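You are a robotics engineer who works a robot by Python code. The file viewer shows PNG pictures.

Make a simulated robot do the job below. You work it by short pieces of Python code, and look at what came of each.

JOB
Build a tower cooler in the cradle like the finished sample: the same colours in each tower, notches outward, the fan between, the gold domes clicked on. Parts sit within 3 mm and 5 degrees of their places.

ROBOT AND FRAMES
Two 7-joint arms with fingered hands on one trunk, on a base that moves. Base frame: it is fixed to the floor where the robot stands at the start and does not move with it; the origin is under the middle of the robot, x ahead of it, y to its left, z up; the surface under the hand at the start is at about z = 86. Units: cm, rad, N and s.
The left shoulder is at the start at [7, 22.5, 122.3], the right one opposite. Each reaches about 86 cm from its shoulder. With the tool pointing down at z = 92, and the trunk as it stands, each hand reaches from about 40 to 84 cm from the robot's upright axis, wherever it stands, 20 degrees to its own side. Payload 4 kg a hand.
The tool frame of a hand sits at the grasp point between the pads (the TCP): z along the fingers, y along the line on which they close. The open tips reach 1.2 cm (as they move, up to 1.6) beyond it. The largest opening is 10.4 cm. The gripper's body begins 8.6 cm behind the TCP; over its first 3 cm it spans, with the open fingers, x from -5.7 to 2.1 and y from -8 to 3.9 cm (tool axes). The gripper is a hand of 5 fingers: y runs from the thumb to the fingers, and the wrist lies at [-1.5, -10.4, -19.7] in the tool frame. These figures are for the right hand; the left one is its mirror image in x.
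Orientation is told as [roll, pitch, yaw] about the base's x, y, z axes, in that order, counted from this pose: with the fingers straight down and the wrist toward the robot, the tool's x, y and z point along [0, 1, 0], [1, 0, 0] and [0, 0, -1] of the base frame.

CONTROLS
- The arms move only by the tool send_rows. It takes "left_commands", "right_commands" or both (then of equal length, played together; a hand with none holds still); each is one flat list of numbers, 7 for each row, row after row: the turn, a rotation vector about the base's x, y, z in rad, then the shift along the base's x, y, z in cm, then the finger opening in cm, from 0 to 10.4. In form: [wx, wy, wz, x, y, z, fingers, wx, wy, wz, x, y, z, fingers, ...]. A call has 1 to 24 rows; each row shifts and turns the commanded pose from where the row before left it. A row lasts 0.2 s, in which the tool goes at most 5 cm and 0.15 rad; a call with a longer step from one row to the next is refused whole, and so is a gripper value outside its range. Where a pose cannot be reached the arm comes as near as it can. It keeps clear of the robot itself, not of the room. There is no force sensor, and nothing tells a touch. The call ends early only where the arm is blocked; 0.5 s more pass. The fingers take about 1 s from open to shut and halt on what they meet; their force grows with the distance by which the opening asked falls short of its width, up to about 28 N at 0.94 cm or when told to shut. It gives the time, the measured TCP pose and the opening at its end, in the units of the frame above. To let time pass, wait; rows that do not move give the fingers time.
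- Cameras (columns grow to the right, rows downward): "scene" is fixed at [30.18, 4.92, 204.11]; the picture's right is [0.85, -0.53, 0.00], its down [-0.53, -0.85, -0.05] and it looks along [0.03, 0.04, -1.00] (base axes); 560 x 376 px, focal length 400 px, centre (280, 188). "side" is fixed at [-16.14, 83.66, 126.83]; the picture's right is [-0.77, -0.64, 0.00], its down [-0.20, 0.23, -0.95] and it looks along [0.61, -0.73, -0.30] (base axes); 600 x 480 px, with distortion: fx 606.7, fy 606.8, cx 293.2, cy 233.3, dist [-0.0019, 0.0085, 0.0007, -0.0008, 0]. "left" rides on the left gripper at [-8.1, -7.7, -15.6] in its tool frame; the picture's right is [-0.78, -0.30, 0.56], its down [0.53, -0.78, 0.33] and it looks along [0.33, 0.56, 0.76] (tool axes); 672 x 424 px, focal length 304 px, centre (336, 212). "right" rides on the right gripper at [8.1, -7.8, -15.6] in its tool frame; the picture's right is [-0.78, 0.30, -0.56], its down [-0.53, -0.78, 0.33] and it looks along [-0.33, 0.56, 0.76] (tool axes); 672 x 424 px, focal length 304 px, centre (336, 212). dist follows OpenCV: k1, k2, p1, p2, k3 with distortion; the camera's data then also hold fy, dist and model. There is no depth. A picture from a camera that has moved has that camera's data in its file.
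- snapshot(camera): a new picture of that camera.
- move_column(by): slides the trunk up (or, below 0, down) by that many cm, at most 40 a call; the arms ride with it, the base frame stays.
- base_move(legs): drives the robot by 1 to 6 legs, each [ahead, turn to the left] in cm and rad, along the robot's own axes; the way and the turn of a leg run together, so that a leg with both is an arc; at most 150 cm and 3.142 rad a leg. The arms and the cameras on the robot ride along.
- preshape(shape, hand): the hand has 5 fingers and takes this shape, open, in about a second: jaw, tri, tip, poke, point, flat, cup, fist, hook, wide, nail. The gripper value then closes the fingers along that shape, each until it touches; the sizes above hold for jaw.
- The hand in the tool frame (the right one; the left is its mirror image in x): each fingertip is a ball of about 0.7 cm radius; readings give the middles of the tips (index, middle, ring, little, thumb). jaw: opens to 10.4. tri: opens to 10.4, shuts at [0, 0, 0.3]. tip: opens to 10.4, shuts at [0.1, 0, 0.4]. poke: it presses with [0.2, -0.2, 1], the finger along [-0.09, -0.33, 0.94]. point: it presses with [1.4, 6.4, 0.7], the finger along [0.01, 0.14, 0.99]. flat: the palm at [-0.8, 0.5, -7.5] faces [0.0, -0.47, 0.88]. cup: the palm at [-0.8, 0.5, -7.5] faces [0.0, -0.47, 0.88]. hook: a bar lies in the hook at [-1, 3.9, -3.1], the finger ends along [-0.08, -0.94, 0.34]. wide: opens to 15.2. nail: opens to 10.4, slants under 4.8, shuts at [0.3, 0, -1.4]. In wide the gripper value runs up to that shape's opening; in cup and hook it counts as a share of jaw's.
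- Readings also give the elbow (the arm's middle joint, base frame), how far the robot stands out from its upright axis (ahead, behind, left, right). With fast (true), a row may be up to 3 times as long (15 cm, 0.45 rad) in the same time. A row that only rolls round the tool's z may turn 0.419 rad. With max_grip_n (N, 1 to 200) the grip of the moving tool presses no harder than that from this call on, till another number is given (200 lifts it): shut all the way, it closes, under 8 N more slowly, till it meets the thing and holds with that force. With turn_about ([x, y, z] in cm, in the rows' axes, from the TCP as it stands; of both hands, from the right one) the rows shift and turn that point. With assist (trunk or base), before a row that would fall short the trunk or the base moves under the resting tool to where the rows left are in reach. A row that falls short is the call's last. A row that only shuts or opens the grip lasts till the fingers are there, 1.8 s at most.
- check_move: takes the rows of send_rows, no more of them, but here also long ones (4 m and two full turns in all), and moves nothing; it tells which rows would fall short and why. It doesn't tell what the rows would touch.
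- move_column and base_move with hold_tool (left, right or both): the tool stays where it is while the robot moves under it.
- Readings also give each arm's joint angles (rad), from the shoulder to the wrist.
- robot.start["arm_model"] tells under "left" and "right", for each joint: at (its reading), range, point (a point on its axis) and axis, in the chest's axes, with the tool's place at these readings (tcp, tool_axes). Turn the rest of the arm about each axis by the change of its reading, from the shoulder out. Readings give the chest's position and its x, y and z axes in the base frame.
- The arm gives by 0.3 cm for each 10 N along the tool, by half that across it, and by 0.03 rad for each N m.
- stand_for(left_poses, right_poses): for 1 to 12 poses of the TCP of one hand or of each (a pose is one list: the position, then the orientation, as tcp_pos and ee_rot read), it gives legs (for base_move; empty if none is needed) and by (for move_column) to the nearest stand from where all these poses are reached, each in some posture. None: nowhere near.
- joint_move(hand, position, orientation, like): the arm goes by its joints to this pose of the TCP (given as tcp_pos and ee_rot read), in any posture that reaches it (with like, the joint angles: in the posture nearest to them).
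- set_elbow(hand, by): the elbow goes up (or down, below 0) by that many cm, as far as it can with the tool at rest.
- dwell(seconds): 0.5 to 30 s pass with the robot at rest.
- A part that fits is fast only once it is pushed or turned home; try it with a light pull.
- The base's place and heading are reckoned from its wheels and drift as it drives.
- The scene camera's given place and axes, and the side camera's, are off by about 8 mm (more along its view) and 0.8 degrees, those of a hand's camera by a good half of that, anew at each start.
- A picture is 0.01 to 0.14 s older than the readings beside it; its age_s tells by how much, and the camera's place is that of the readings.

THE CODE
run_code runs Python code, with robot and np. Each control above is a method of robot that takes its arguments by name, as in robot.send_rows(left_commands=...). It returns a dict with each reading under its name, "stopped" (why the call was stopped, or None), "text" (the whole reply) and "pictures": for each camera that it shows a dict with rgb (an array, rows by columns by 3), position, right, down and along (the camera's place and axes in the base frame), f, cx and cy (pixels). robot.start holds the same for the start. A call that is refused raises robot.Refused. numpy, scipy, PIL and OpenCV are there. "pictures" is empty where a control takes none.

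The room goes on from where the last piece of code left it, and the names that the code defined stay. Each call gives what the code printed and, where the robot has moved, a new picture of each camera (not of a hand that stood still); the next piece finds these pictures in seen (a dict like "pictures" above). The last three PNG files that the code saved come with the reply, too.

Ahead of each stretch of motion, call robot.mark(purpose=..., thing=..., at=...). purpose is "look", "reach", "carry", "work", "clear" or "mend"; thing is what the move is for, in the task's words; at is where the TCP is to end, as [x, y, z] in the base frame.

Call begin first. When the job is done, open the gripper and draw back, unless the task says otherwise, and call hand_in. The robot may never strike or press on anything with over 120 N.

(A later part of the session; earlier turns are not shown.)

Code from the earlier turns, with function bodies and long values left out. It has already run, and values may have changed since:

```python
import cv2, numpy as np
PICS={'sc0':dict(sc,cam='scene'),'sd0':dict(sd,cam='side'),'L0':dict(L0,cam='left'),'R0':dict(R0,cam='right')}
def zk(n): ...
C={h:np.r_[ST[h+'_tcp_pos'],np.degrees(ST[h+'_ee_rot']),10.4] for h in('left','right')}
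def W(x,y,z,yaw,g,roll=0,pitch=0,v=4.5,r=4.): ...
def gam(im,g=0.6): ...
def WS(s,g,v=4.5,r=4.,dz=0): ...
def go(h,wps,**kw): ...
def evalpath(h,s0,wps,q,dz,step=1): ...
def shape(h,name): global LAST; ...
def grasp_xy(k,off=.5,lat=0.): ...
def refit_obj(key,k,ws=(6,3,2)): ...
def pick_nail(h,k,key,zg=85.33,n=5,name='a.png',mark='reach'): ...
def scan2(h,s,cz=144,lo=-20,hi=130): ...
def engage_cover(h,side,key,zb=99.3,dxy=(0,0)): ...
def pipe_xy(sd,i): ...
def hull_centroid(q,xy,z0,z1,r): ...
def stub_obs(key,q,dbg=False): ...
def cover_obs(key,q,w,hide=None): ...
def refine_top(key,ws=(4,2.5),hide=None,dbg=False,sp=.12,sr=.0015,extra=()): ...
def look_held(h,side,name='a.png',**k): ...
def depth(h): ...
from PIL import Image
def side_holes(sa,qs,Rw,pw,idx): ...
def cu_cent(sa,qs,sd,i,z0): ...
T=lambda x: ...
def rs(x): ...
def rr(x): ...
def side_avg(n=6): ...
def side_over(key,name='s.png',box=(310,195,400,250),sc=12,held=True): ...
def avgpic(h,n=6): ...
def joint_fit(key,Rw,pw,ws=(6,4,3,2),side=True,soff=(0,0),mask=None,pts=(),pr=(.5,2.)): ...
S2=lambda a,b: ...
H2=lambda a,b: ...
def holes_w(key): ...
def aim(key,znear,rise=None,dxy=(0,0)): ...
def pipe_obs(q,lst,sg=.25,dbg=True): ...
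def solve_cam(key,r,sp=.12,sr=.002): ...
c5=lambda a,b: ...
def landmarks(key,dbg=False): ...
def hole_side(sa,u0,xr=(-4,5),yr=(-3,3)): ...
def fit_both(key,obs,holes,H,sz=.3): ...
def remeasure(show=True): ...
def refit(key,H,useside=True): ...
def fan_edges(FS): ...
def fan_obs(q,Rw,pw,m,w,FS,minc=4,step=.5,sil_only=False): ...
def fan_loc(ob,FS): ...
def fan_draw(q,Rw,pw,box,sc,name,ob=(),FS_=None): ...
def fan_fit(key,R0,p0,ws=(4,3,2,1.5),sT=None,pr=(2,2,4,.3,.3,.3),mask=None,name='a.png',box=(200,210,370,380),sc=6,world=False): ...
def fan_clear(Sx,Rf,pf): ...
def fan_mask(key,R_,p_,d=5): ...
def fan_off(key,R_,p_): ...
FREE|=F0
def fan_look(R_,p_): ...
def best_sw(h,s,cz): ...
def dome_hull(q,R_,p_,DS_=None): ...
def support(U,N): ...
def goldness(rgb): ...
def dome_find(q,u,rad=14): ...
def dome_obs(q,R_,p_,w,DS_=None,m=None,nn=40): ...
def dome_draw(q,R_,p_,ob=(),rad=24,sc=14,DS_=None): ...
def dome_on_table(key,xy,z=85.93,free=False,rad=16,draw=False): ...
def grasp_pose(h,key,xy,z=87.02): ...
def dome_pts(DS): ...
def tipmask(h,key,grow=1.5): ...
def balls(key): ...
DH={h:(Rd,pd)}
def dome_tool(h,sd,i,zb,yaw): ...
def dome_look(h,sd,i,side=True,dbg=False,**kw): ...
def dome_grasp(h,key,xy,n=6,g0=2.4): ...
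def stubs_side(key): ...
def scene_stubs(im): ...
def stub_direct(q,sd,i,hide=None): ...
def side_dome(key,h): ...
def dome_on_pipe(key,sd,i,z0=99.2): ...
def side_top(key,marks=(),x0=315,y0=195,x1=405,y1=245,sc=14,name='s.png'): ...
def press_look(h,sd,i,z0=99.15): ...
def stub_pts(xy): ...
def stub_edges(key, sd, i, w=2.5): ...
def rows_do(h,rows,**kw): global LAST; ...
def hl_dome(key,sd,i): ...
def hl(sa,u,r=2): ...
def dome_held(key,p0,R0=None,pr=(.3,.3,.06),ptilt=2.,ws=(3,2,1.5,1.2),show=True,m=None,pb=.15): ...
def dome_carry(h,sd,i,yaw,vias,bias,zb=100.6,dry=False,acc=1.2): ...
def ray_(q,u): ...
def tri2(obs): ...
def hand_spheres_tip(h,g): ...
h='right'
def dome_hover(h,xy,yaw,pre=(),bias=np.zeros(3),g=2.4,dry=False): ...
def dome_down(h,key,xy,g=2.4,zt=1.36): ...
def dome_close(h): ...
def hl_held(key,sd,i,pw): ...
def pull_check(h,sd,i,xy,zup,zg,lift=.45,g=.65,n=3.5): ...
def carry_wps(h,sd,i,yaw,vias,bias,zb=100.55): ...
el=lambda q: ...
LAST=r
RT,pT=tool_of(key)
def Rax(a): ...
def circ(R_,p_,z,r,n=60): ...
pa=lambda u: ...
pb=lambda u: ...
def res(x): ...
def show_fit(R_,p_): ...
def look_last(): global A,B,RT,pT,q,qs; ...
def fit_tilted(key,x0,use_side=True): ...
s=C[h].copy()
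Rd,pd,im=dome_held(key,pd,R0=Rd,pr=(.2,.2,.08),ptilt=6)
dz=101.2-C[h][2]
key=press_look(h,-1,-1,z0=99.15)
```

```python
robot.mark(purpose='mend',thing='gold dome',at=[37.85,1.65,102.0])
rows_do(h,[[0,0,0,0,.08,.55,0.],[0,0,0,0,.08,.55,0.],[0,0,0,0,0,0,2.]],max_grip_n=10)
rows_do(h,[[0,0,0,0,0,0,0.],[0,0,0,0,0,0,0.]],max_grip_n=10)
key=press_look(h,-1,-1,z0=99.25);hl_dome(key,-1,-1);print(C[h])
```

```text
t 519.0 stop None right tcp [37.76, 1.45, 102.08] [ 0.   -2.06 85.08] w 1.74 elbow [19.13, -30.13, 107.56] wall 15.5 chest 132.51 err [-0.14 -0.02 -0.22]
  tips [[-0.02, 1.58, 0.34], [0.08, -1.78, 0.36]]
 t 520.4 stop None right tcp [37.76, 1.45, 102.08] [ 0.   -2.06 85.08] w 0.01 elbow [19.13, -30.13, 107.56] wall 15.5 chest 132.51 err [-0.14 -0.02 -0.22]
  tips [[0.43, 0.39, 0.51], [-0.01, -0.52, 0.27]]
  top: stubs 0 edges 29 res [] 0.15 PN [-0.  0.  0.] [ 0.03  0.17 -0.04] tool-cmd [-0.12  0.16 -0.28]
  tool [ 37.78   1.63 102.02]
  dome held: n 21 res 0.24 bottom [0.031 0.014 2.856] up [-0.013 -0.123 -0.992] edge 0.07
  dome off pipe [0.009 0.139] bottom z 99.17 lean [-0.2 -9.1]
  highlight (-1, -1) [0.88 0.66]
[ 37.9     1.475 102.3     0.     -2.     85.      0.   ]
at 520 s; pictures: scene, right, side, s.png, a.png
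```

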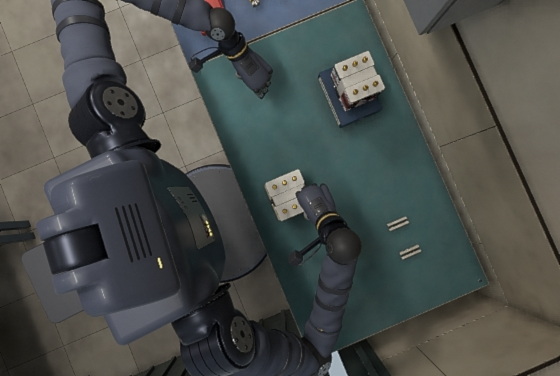

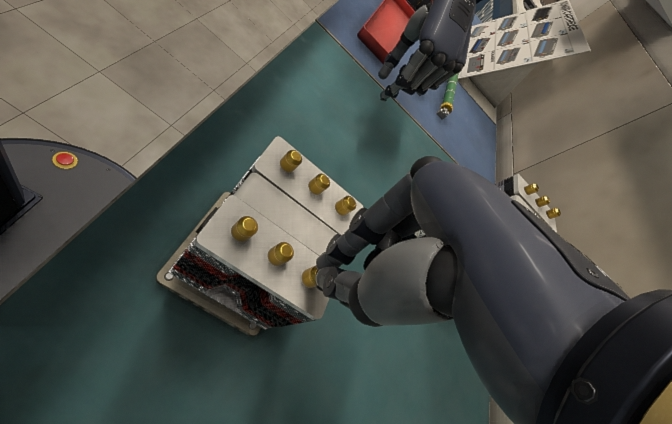

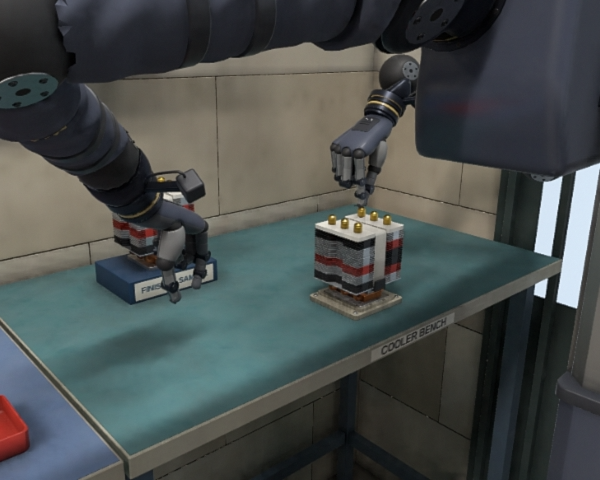

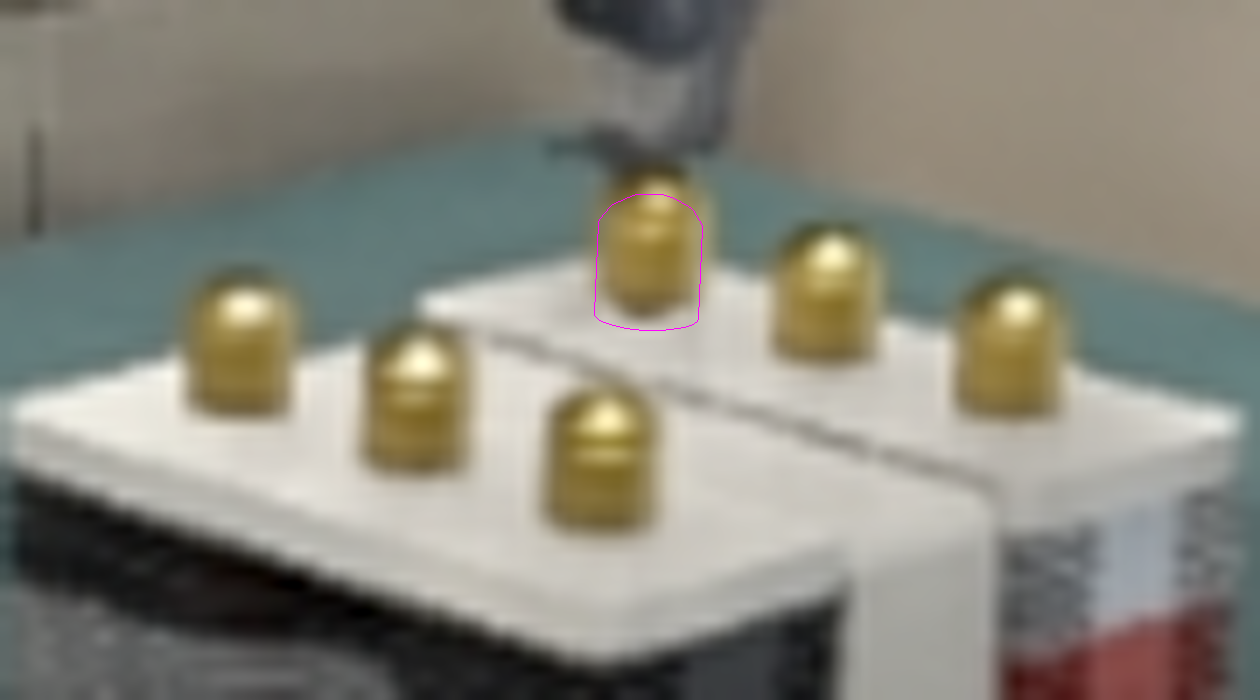

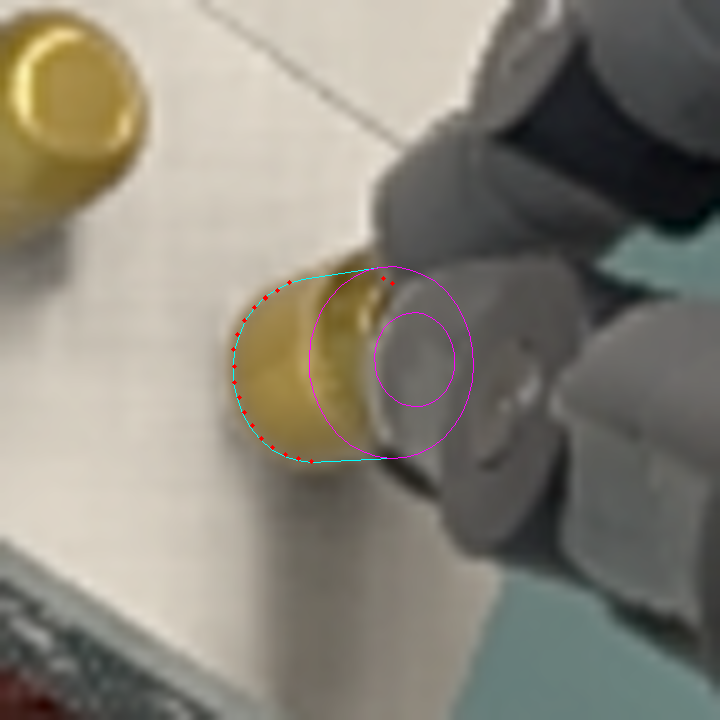

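```python
robot.mark(purpose='work',thing='gold dome',at=[37.9,1.65,101.4])
rows_do(h,[[0,0,0,.11,-.04,-.3,0.],[0,0,0,0,0,-.3,0.],[0,0,0,-.01,-.07,-.27,0],[0,0,0,-.01,-.08,-.23,0]])
key=press_look(h,-1,-1,z0=99.15);hl_dome(key,-1,-1);hl_dome(key,1,0);hl_dome(key,1,1)
```

```text
t 521.6 stop None right tcp [37.77, 1.47, 101.43] [-0.17 -2.23 85.2 ] w 0.01 elbow [18.49, -30.07, 107.83] wall 15.5 chest 132.59 err [-0.22  0.19  0.23]
  tips [[0.19, 0.28, 0.38], [-0.19, -0.3, 0.23]]
  top: stubs 0 edges 29 res [] 0.22 PN [-0.   -0.02  0.  ] [ 0.1   0.13 -0.  ] tool-cmd [-0.31  0.24  0.25]
  tool [ 37.68   1.53 101.45]
  dome held: n 19 res 0.19 bottom [-0.002  0.096  2.475] up [-0.02  -0.001 -1.   ] edge 0.04
  dome off pipe [-0.046  0.105] bottom z 98.98 lean [ 0.7 -2.3]
  highlight (-1, -1) [0.75 1.67]
  highlight (1, 0) [0.75 0.48]
  highlight (1, 1) [0.61 0.46]
at 522 s; pictures: scene, right, side, s.png, a.png
```

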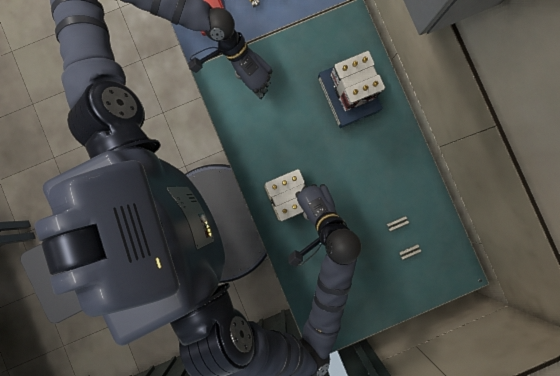

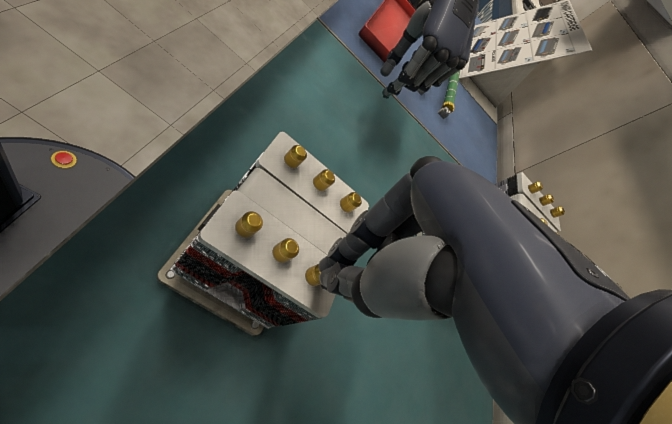

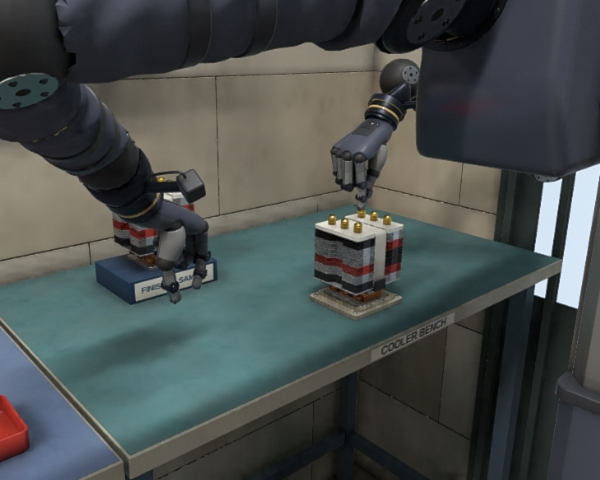

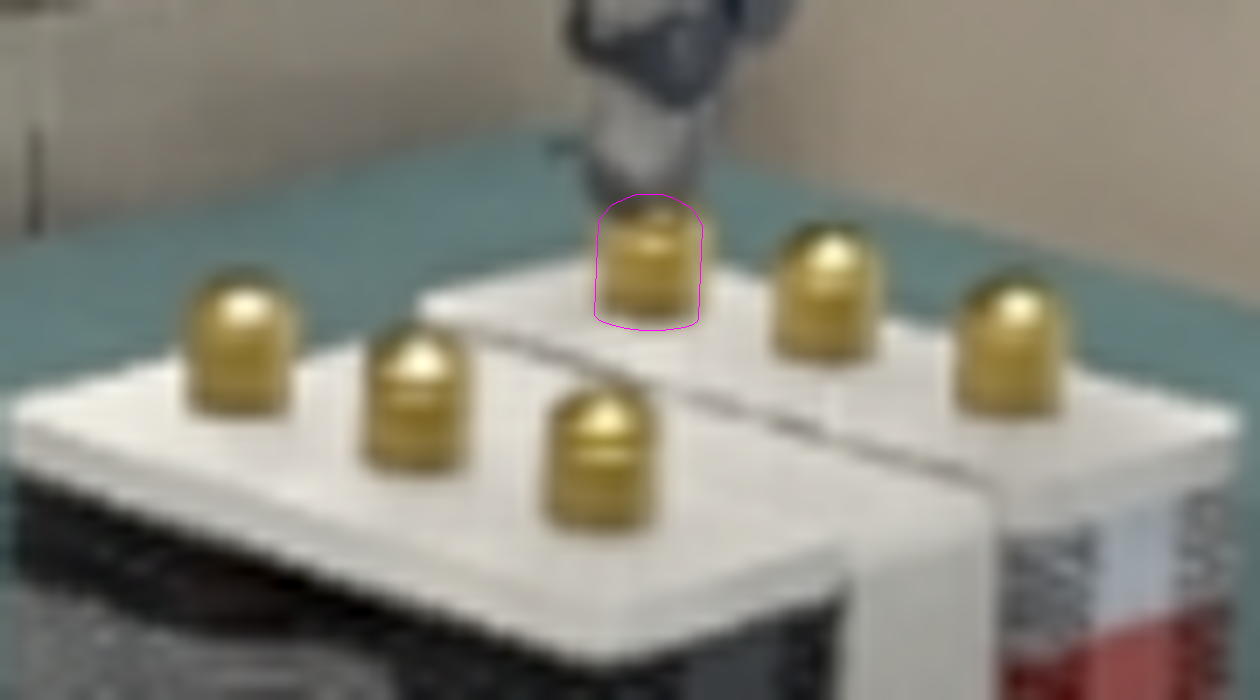

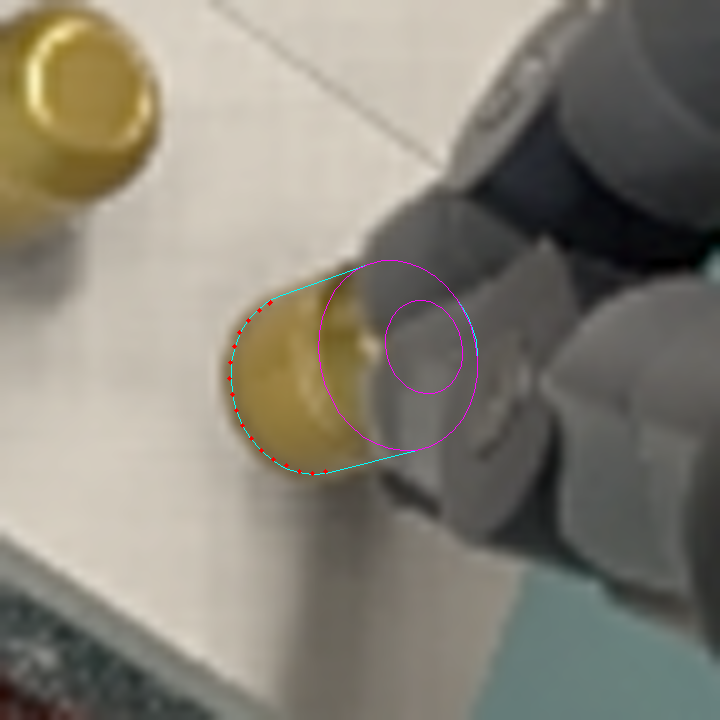

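```python
robot.mark(purpose='work',thing='gold dome',at=[37.92,1.48,101.17])
key=pull_check('right',-1,-1,np.array([37.92,1.48]),102.15,100.72)
print(LAST['right_tcp_pos'],LAST['right_gripper_width'])
```

```text
t 524.0 stop None right tcp [37.86, 1.48, 100.66] [ 0.   -1.95 85.08] w 1.75 elbow [18.46, -29.82, 107.19] wall 15.7 chest 132.57 err [-0.06  0.   -0.06]
  tips [[0.05, 1.55, 0.4], [-0.03, -1.75, 0.29]]
 t 525.3 stop None right tcp [37.85, 1.41, 100.61] [-0.11 -1.95 85.08] w 1.03 elbow [18.46, -29.82, 107.19] wall 15.7 chest 132.57 err [-0.07 -0.07 -0.11]
  tips [[0.03, 1.17, 0.41], [0.03, -1.17, 0.29]]
  highlight (-1, -1) [0.94 0.41]
 t 526.2 stop None right tcp [37.84, 1.53, 101.01] [-0.11 -1.95 85.08] w 1.0 elbow [18.51, -29.46, 107.17] wall 16.1 chest 132.57 err [-0.08  0.05 -0.16]
  tips [[0.06, 1.14, 0.39], [0.03, -1.17, 0.29]]
  top: stubs 0 edges 29 res [] 0.15 PN [ 0.02 -0.01  0.01] [0.01 0.15 0.04] tool-cmd [-0.13  0.15 -0.17]
  tool [ 37.79   1.63 101.  ]
  dome held: n 26 res 0.25 bottom [ 0.062 -0.037  1.829] up [-0.026 -0.002 -1.   ] edge 0.05
  dome off pipe [-0.02  0.05] bottom z 99.17 lean [ 1.1 -2.3]
  highlight (-1, -1) [1.54 0.48]
[37.84, 1.53, 101.01] 1.0
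at 526 s; pictures: scene, right, side, s.png, a.png, b.png
```

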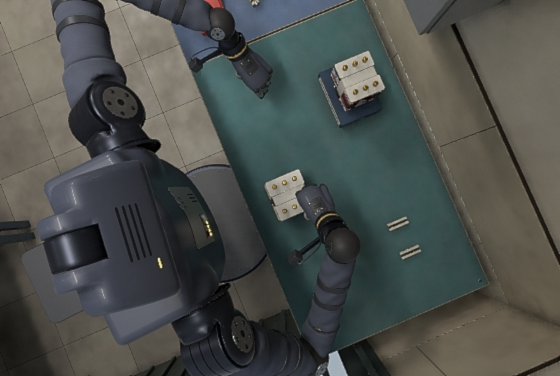

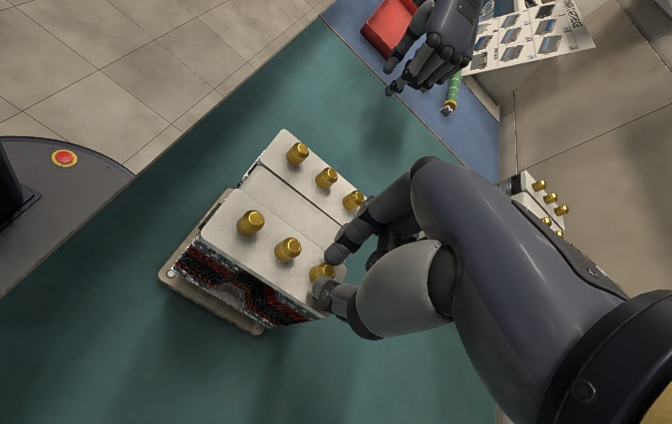

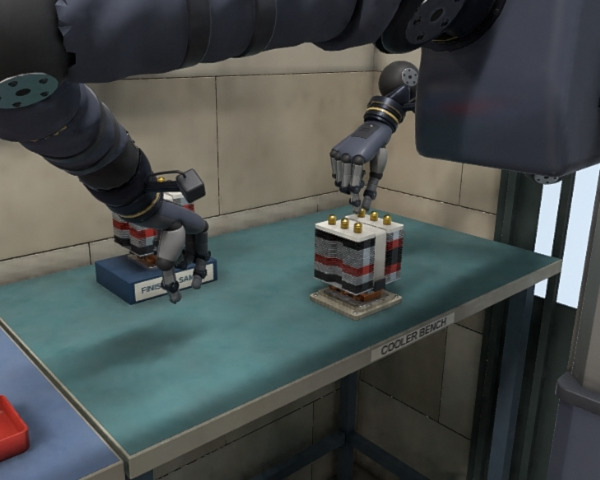

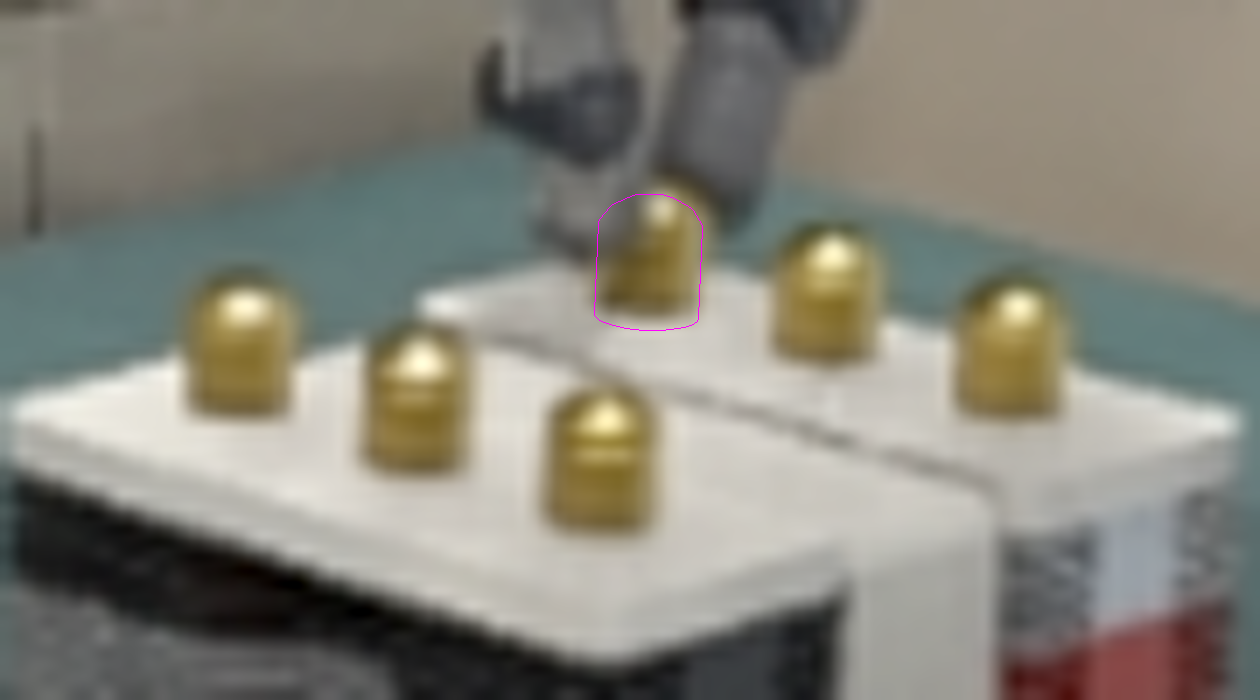

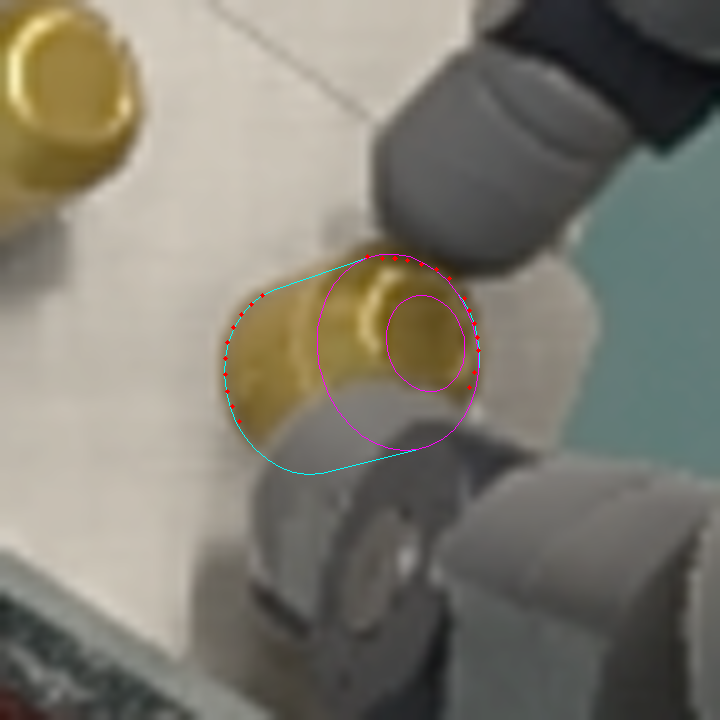

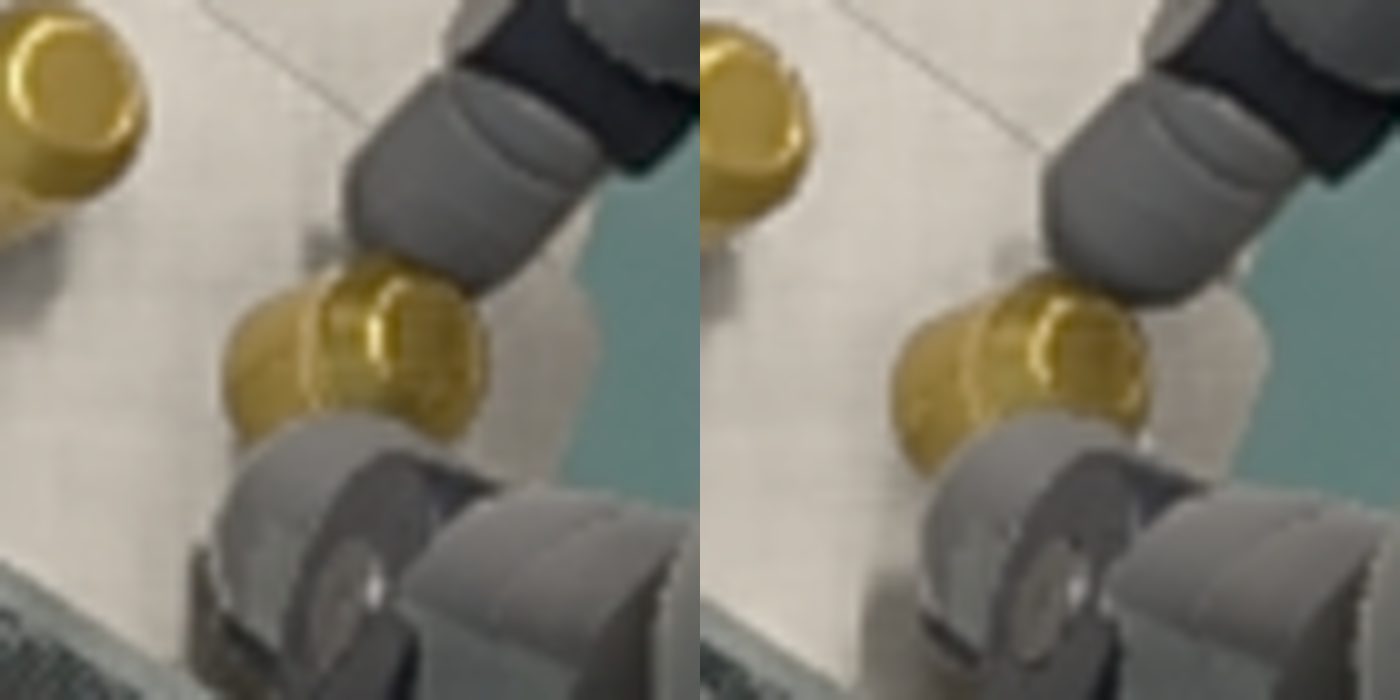

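```python
h='right'
wps=[WS(C[h].copy(),2.4,v=1.,r=.4,dz=.5),W(39,1.3,103.8,85,2.8,pitch=-2,v=2.5,r=2.),W(52,-6,106,60,5.,pitch=-2,v=4.3)]
ev=evalpath(h,C[h],wps,LAST[h+'_joint angles'],0)[1];print(ev)
if ev['wall']>=2.5:
    robot.mark(purpose='clear',thing='gold dome',at=[52,-6,106])
    go(h,wps,acc=1.2)
    key=avgpic(h,4);side_top(key)
    for sd in(1,-1):
        for i in(1,0,-1): hl_dome(key,sd,i)
```

```text
{'wall': 5.1, 'torso': 12.9, 'j4': 0.26, 'j6': 0.47, 'j2': 0.6, 'obs': 14.0, 'err': 0.0, 'jo': 1.5}
 t 528.5 stop None right tcp [51.87, -6.27, 105.8] [-0.06 -2.06 59.82] w 4.88 elbow [23.84, -30.08, 110.0] wall 16.3 chest 132.55 err [-0.13 -0.27 -0.2 ]
  highlight (1, 1) [0.61 0.37]
  highlight (1, 0) [0.76 0.48]
  highlight (1, -1) [0.83 0.32]
  highlight (-1, 1) [0.84 0.47]
  highlight (-1, 0) [0.76 0.42]
  highlight (-1, -1) [0.79 0.59]
at 528 s; pictures: scene, right, side, s.png
```

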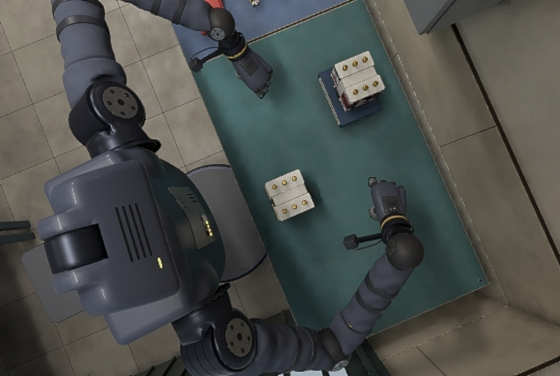

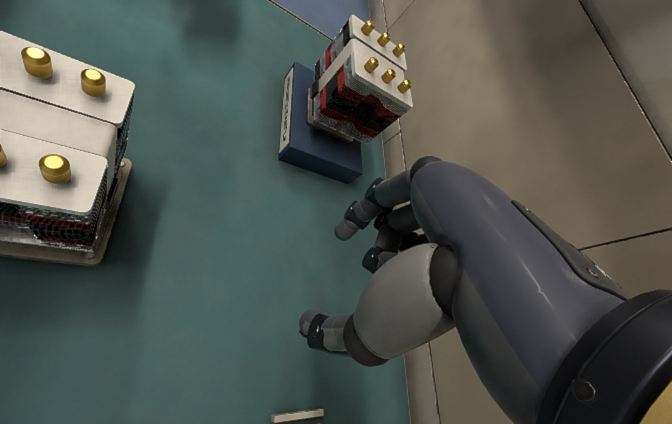

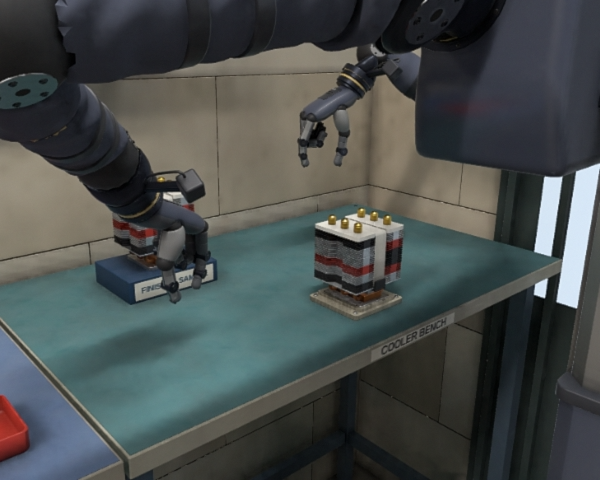

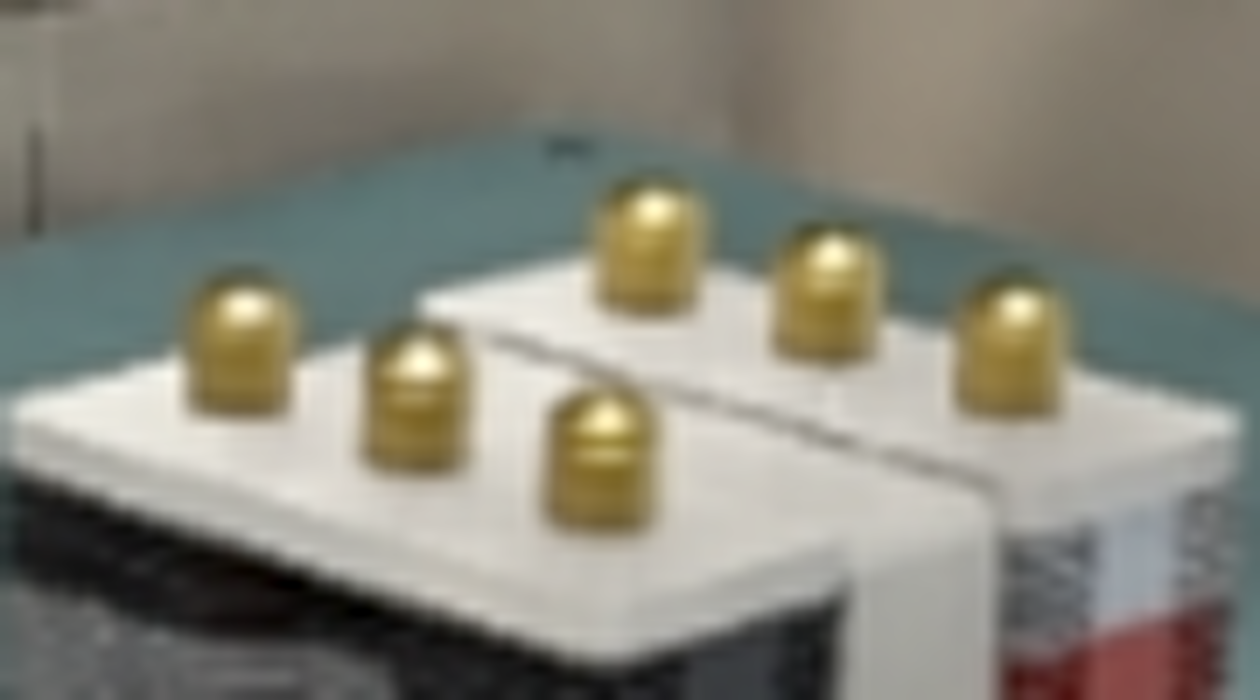

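```python
s0=robot.start['pictures']['side']['rgb'];s1=side_avg(8).round().astype(np.uint8)
A=cv2.resize(gam(s0,.7)[165:295,90:220],None,fx=6,fy=6,interpolation=cv2.INTER_CUBIC)
B=cv2.resize(gam(s1,.7)[195:325,292:422],None,fx=6,fy=6,interpolation=cv2.INTER_CUBIC)
Image.fromarray(np.hstack([A,B])).save('a.png')
r=np.mean([robot.snapshot(camera='right')['pictures']['right']['rgb'].astype(float) for _ in range(4)],0).round().astype(np.uint8)
l=np.mean([robot.snapshot(camera='left')['pictures']['left']['rgb'].astype(float) for _ in range(4)],0).round().astype(np.uint8)
Image.fromarray(cv2.resize(gam(l,.7),None,fx=2,fy=2,interpolation=cv2.INTER_CUBIC)).save('b.png')
c0=robot.start['pictures']['scene']['rgb'];c1=robot.snapshot(camera='scene')['pictures']['scene']['rgb']
Image.fromarray(np.hstack([cv2.resize(gam(c[:340,170:500],.75),None,fx=2.5,fy=2.5,interpolation=cv2.INTER_CUBIC) for c in(c0,c1)])).save('c.png')
```

```text
at 528 s; pictures: a.png, b.png, c.png
```

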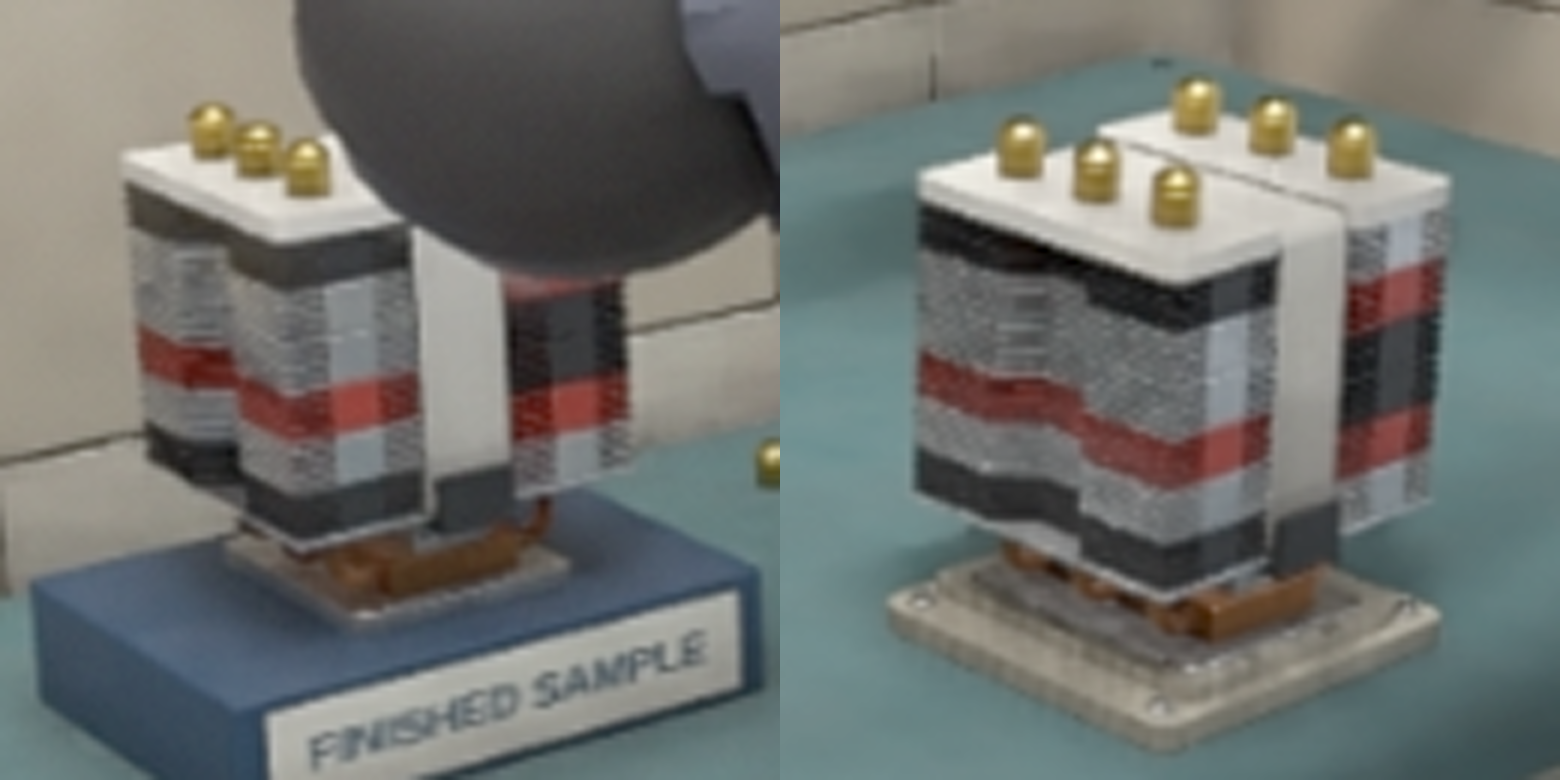

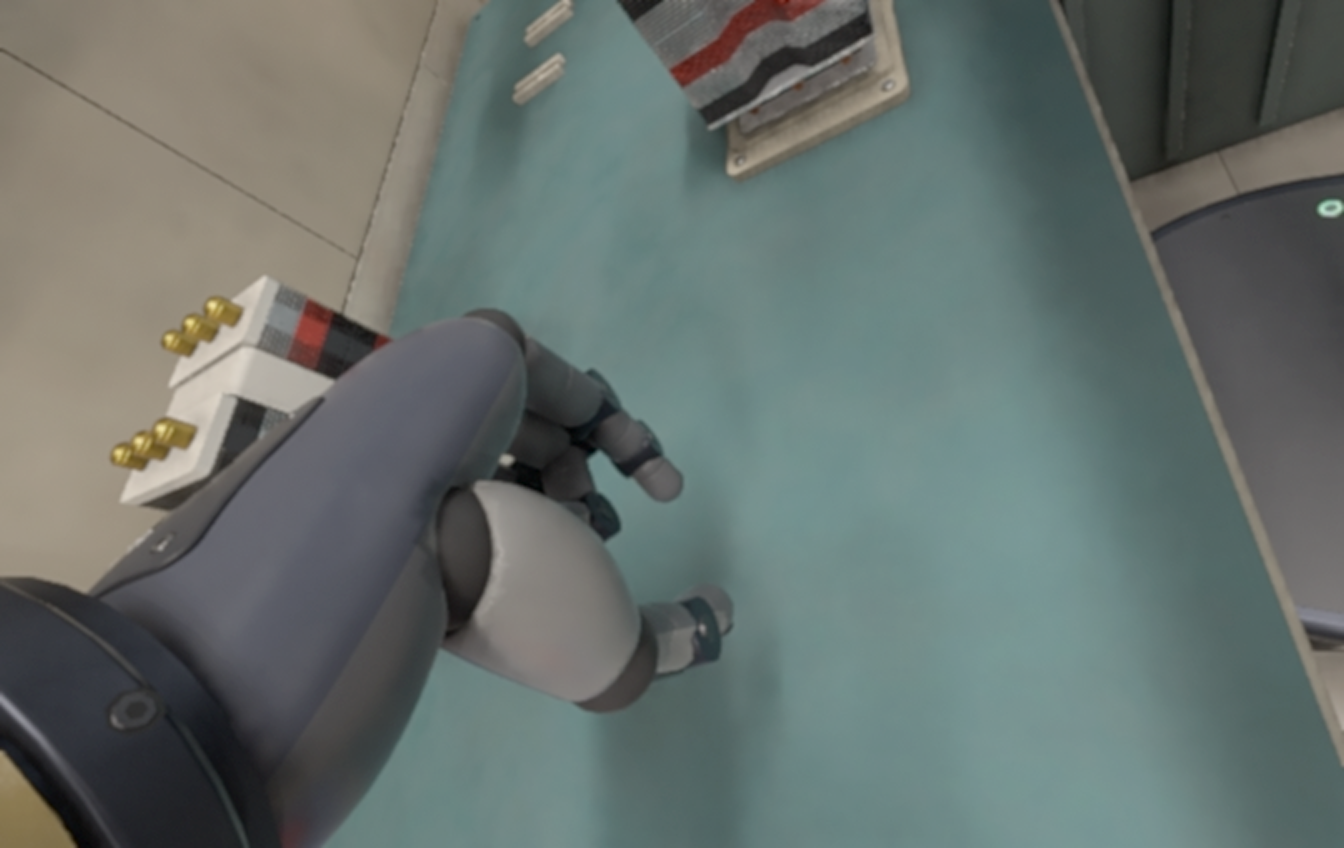

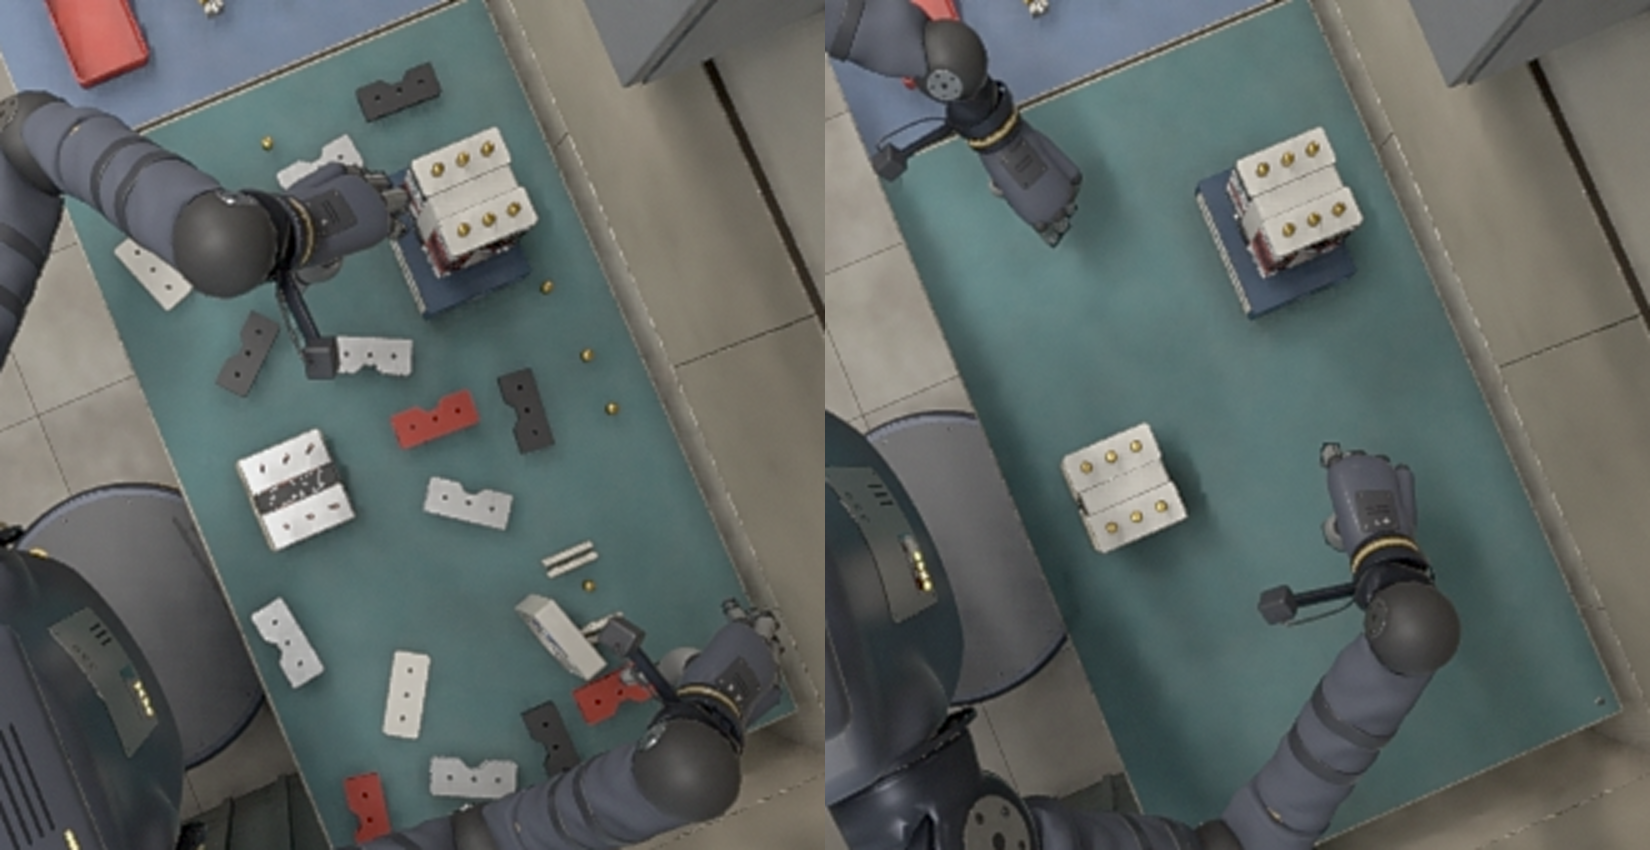

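```python
print([k for k in PICS.keys()][:400])
c1=np.mean([robot.snapshot(camera='scene')['pictures']['scene']['rgb'].astype(float) for _ in range(4)],0).round().astype(np.uint8)
A=cv2.resize(gam(c0[200:290,360:450],.75),None,fx=8,fy=8,interpolation=cv2.INTER_CUBIC)
B=cv2.resize(gam(l[0:60,240:300],.75),None,fx=12,fy=12,interpolation=cv2.INTER_CUBIC)
Image.fromarray(np.hstack([A,B])).save('a.png')
Image.fromarray(cv2.resize(gam(r[0:190,260:430],.65),None,fx=6,fy=6,interpolation=cv2.INTER_CUBIC)).save('b.png')
r0=robot.start['pictures']['right']['rgb']
Image.fromarray(cv2.resize(gam(r0,.7),None,fx=2,fy=2,interpolation=cv2.INTER_CUBIC)).save('c.png')
```

```text
['sc0', 'sd0', 'L0', 'R0', 'sc1', 'sd1', 'L1', 'R1', 'L2', 'L3', 'L4', 'L5', 'sd5', 'L11', 'sd6', 'L12', 'L13', 'L6', 'R2', 'R14', 'R3', 'R15', 'R16', 'L17', 'L18', 'L19', 'L20', 'R21', 'R22', 'R23', 'tmp', 'R24', 'sR24', 'L25', 'sL25', 'L26', 'sL26', 'L27', 'sL27', 'L28', 'sL28', 'R29', 'sR29', 'R30', 'sR30', 'R31', 'sR31', 'R32', 'sR32', 'L33', 'sL33', 'L34', 'sL34', 'L35', 'sL35', 'L36', 'sL36', 'L37', 'sL37', 'R38', 'sR38', 'R39', 'sR39', 'R40', 'sR40', 'R41', 'sR41', 'R42', 'sR42', 'R43', 'sR43', 'R44', 'sR44', 'R45', 'sR45', 'R46', 'R47', 'sR47', 'R48', 'sR48', 'R49', 'sR49', 'R50', 'sR50', 'R51', 'sR51', 'R52', 'sR52', 'R53', 'sR53', 'R54', 'sR54', 'R55', 'sR55', 'R56', 'sR56', 'R57', 'sR57', 'R58', 'sR58', 'R59', 'sR59', 'R60', 'sR60', 'R61', 'sR61', 'R62', 'sR62', 'R63', 'sR63', 'R64', 'sR64', 'R65', 'sR65', 'sc_w2', 'R66', 'sR66', 'R67', 'sR67', 'R68', 'sR68', 'R69', 'sR69', 'R70', 'sR70', 'R71', 'sR71', 'R72', 'sR72', 'R73', 'sR73', 'L74', 'sL74', 'L75', 'sL75', 'L76', 'sL76', 'L77', 'sL77', 'L78', 'sL78', 'L79', 'sL79', 'L80', 'sL80', 'L81', 'sL81', 'L82', 'sL82', 'L83', 'sL83', 'L84', 'sL84', 'L85',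 'sL85', 'L86', 'sL86', 'L87', 'sL87', 'L88', 'sL88', 'L89', 'sL89', 'L90', 'sL90', 'L92', 'sL92', 'L93', 'sL93', 'L94', 'sL94', 'L95', 'sL95', 'L96', 'sL96', 'L97', 'sL97', 'L98', 'sL98', 'L99', 'sL99', 'L100', 'sL100', 'L101', 'sL101', 'L102', 'sL102', 'L103', 'sL103', 'L104', 'sL104', 'L105', 'sL105', 'L106', 'sL106', 'L107', 'sL107', 'L108', 'sL108', 'L109', 'sL109', 'L110', 'sL110', 'L111', 'sL111', 'L112', 'sL112', 'L113', 'sL113', 'R114', 'sR114', 'L115', 'sL115', 'L116', 'sL116', 'L117', 'sL117', 'L118', 'sL118', 'R119', 'sR119', 'R120', 'sR120', 'R121', 'sR121', 'R122', 'sR122', 'R123', 'sR123', 'R124', 'sR124', 'R125', 'sR125', 'R126', 'sR126', 'sc_now', 'R127', 'sR127', 'R128', 'sR128', 'R129', 'sR129', 'R130', 'sR130', 'R131', 'sR131', 'R132', 'sR132', 'R133', 'sR133', 'R134', 'sR134', 'R135', 'sR135', 'R136', 'sR136', 'R137', 'sR137', 'R138', 'sR138', 'R139', 'sR139', 'R140', 'sR140', 'R141', 'sR141', 'R142', 'sR142', 'R143', 'sR143', 'R144', 'sR144', 'R145', 'sR145', 'R146', 'sR146', 'R147', 'sR147', 'R148', 'sR148', 'R149', 'sR149', 'R150', 'sR150', 'R151', 'sR151', 'R152', 'sR152', 'R153', 'sR153', 'R154', 'sR154', 'R155', 'sR155', 'R156', 'sR156', 'R157', 'sR157', 'R158', 'sR158', 'R159', 'sR159', 'R160', 'sR160', 'R161', 'sR161', 'R162', 'sR162', 'R163', 'sR163', 'R164', 'sR164', 'R165', 'sR165', 'R166', 'sR166', 'L167', 'sL167', 'L168', 'sL168', 'L169', 'sL169', 'L170', 'sL170', 'L171', 'sL171', 'L172', 'sL172', 'L173', 'sL173', 'L174', 'sL174', 'L175', 'sL175', 'L176', 'sL176', 'L177', 'sL177', 'L178', 'sL178', 'L179', 'sL179', 'L180', 'sL180', 'L181', 'sL181', 'L182', 'sL182', 'L183', 'sL183', 'L184', 'sL184', 'L185', 'sL185', 'L186', 'sL186', 'L187', 'sL187', 'L188', 'sL188', 'L189', 'sL189', 'L190', 'sL190', 'L191', 'sL191', 'L192', 'sL192', 'L193',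 'sL193', 'L194', 'sL194', 'L195', 'sL195', 'L196', 'sL196', 'L197', 'sL197', 'L198', 'sL198', 'L199', 'sL199', 'L200', 'sL200', 'L201', 'sL201', 'L202', 'sL202', 'L203', 'sL203', 'L204', 'sL204', 'L205', 'sL205', 'L206', 'sL206', 'L207', 'sL207', 'L208', 'sL208']
at 528 s; pictures: a.png, b.png, c.png
```

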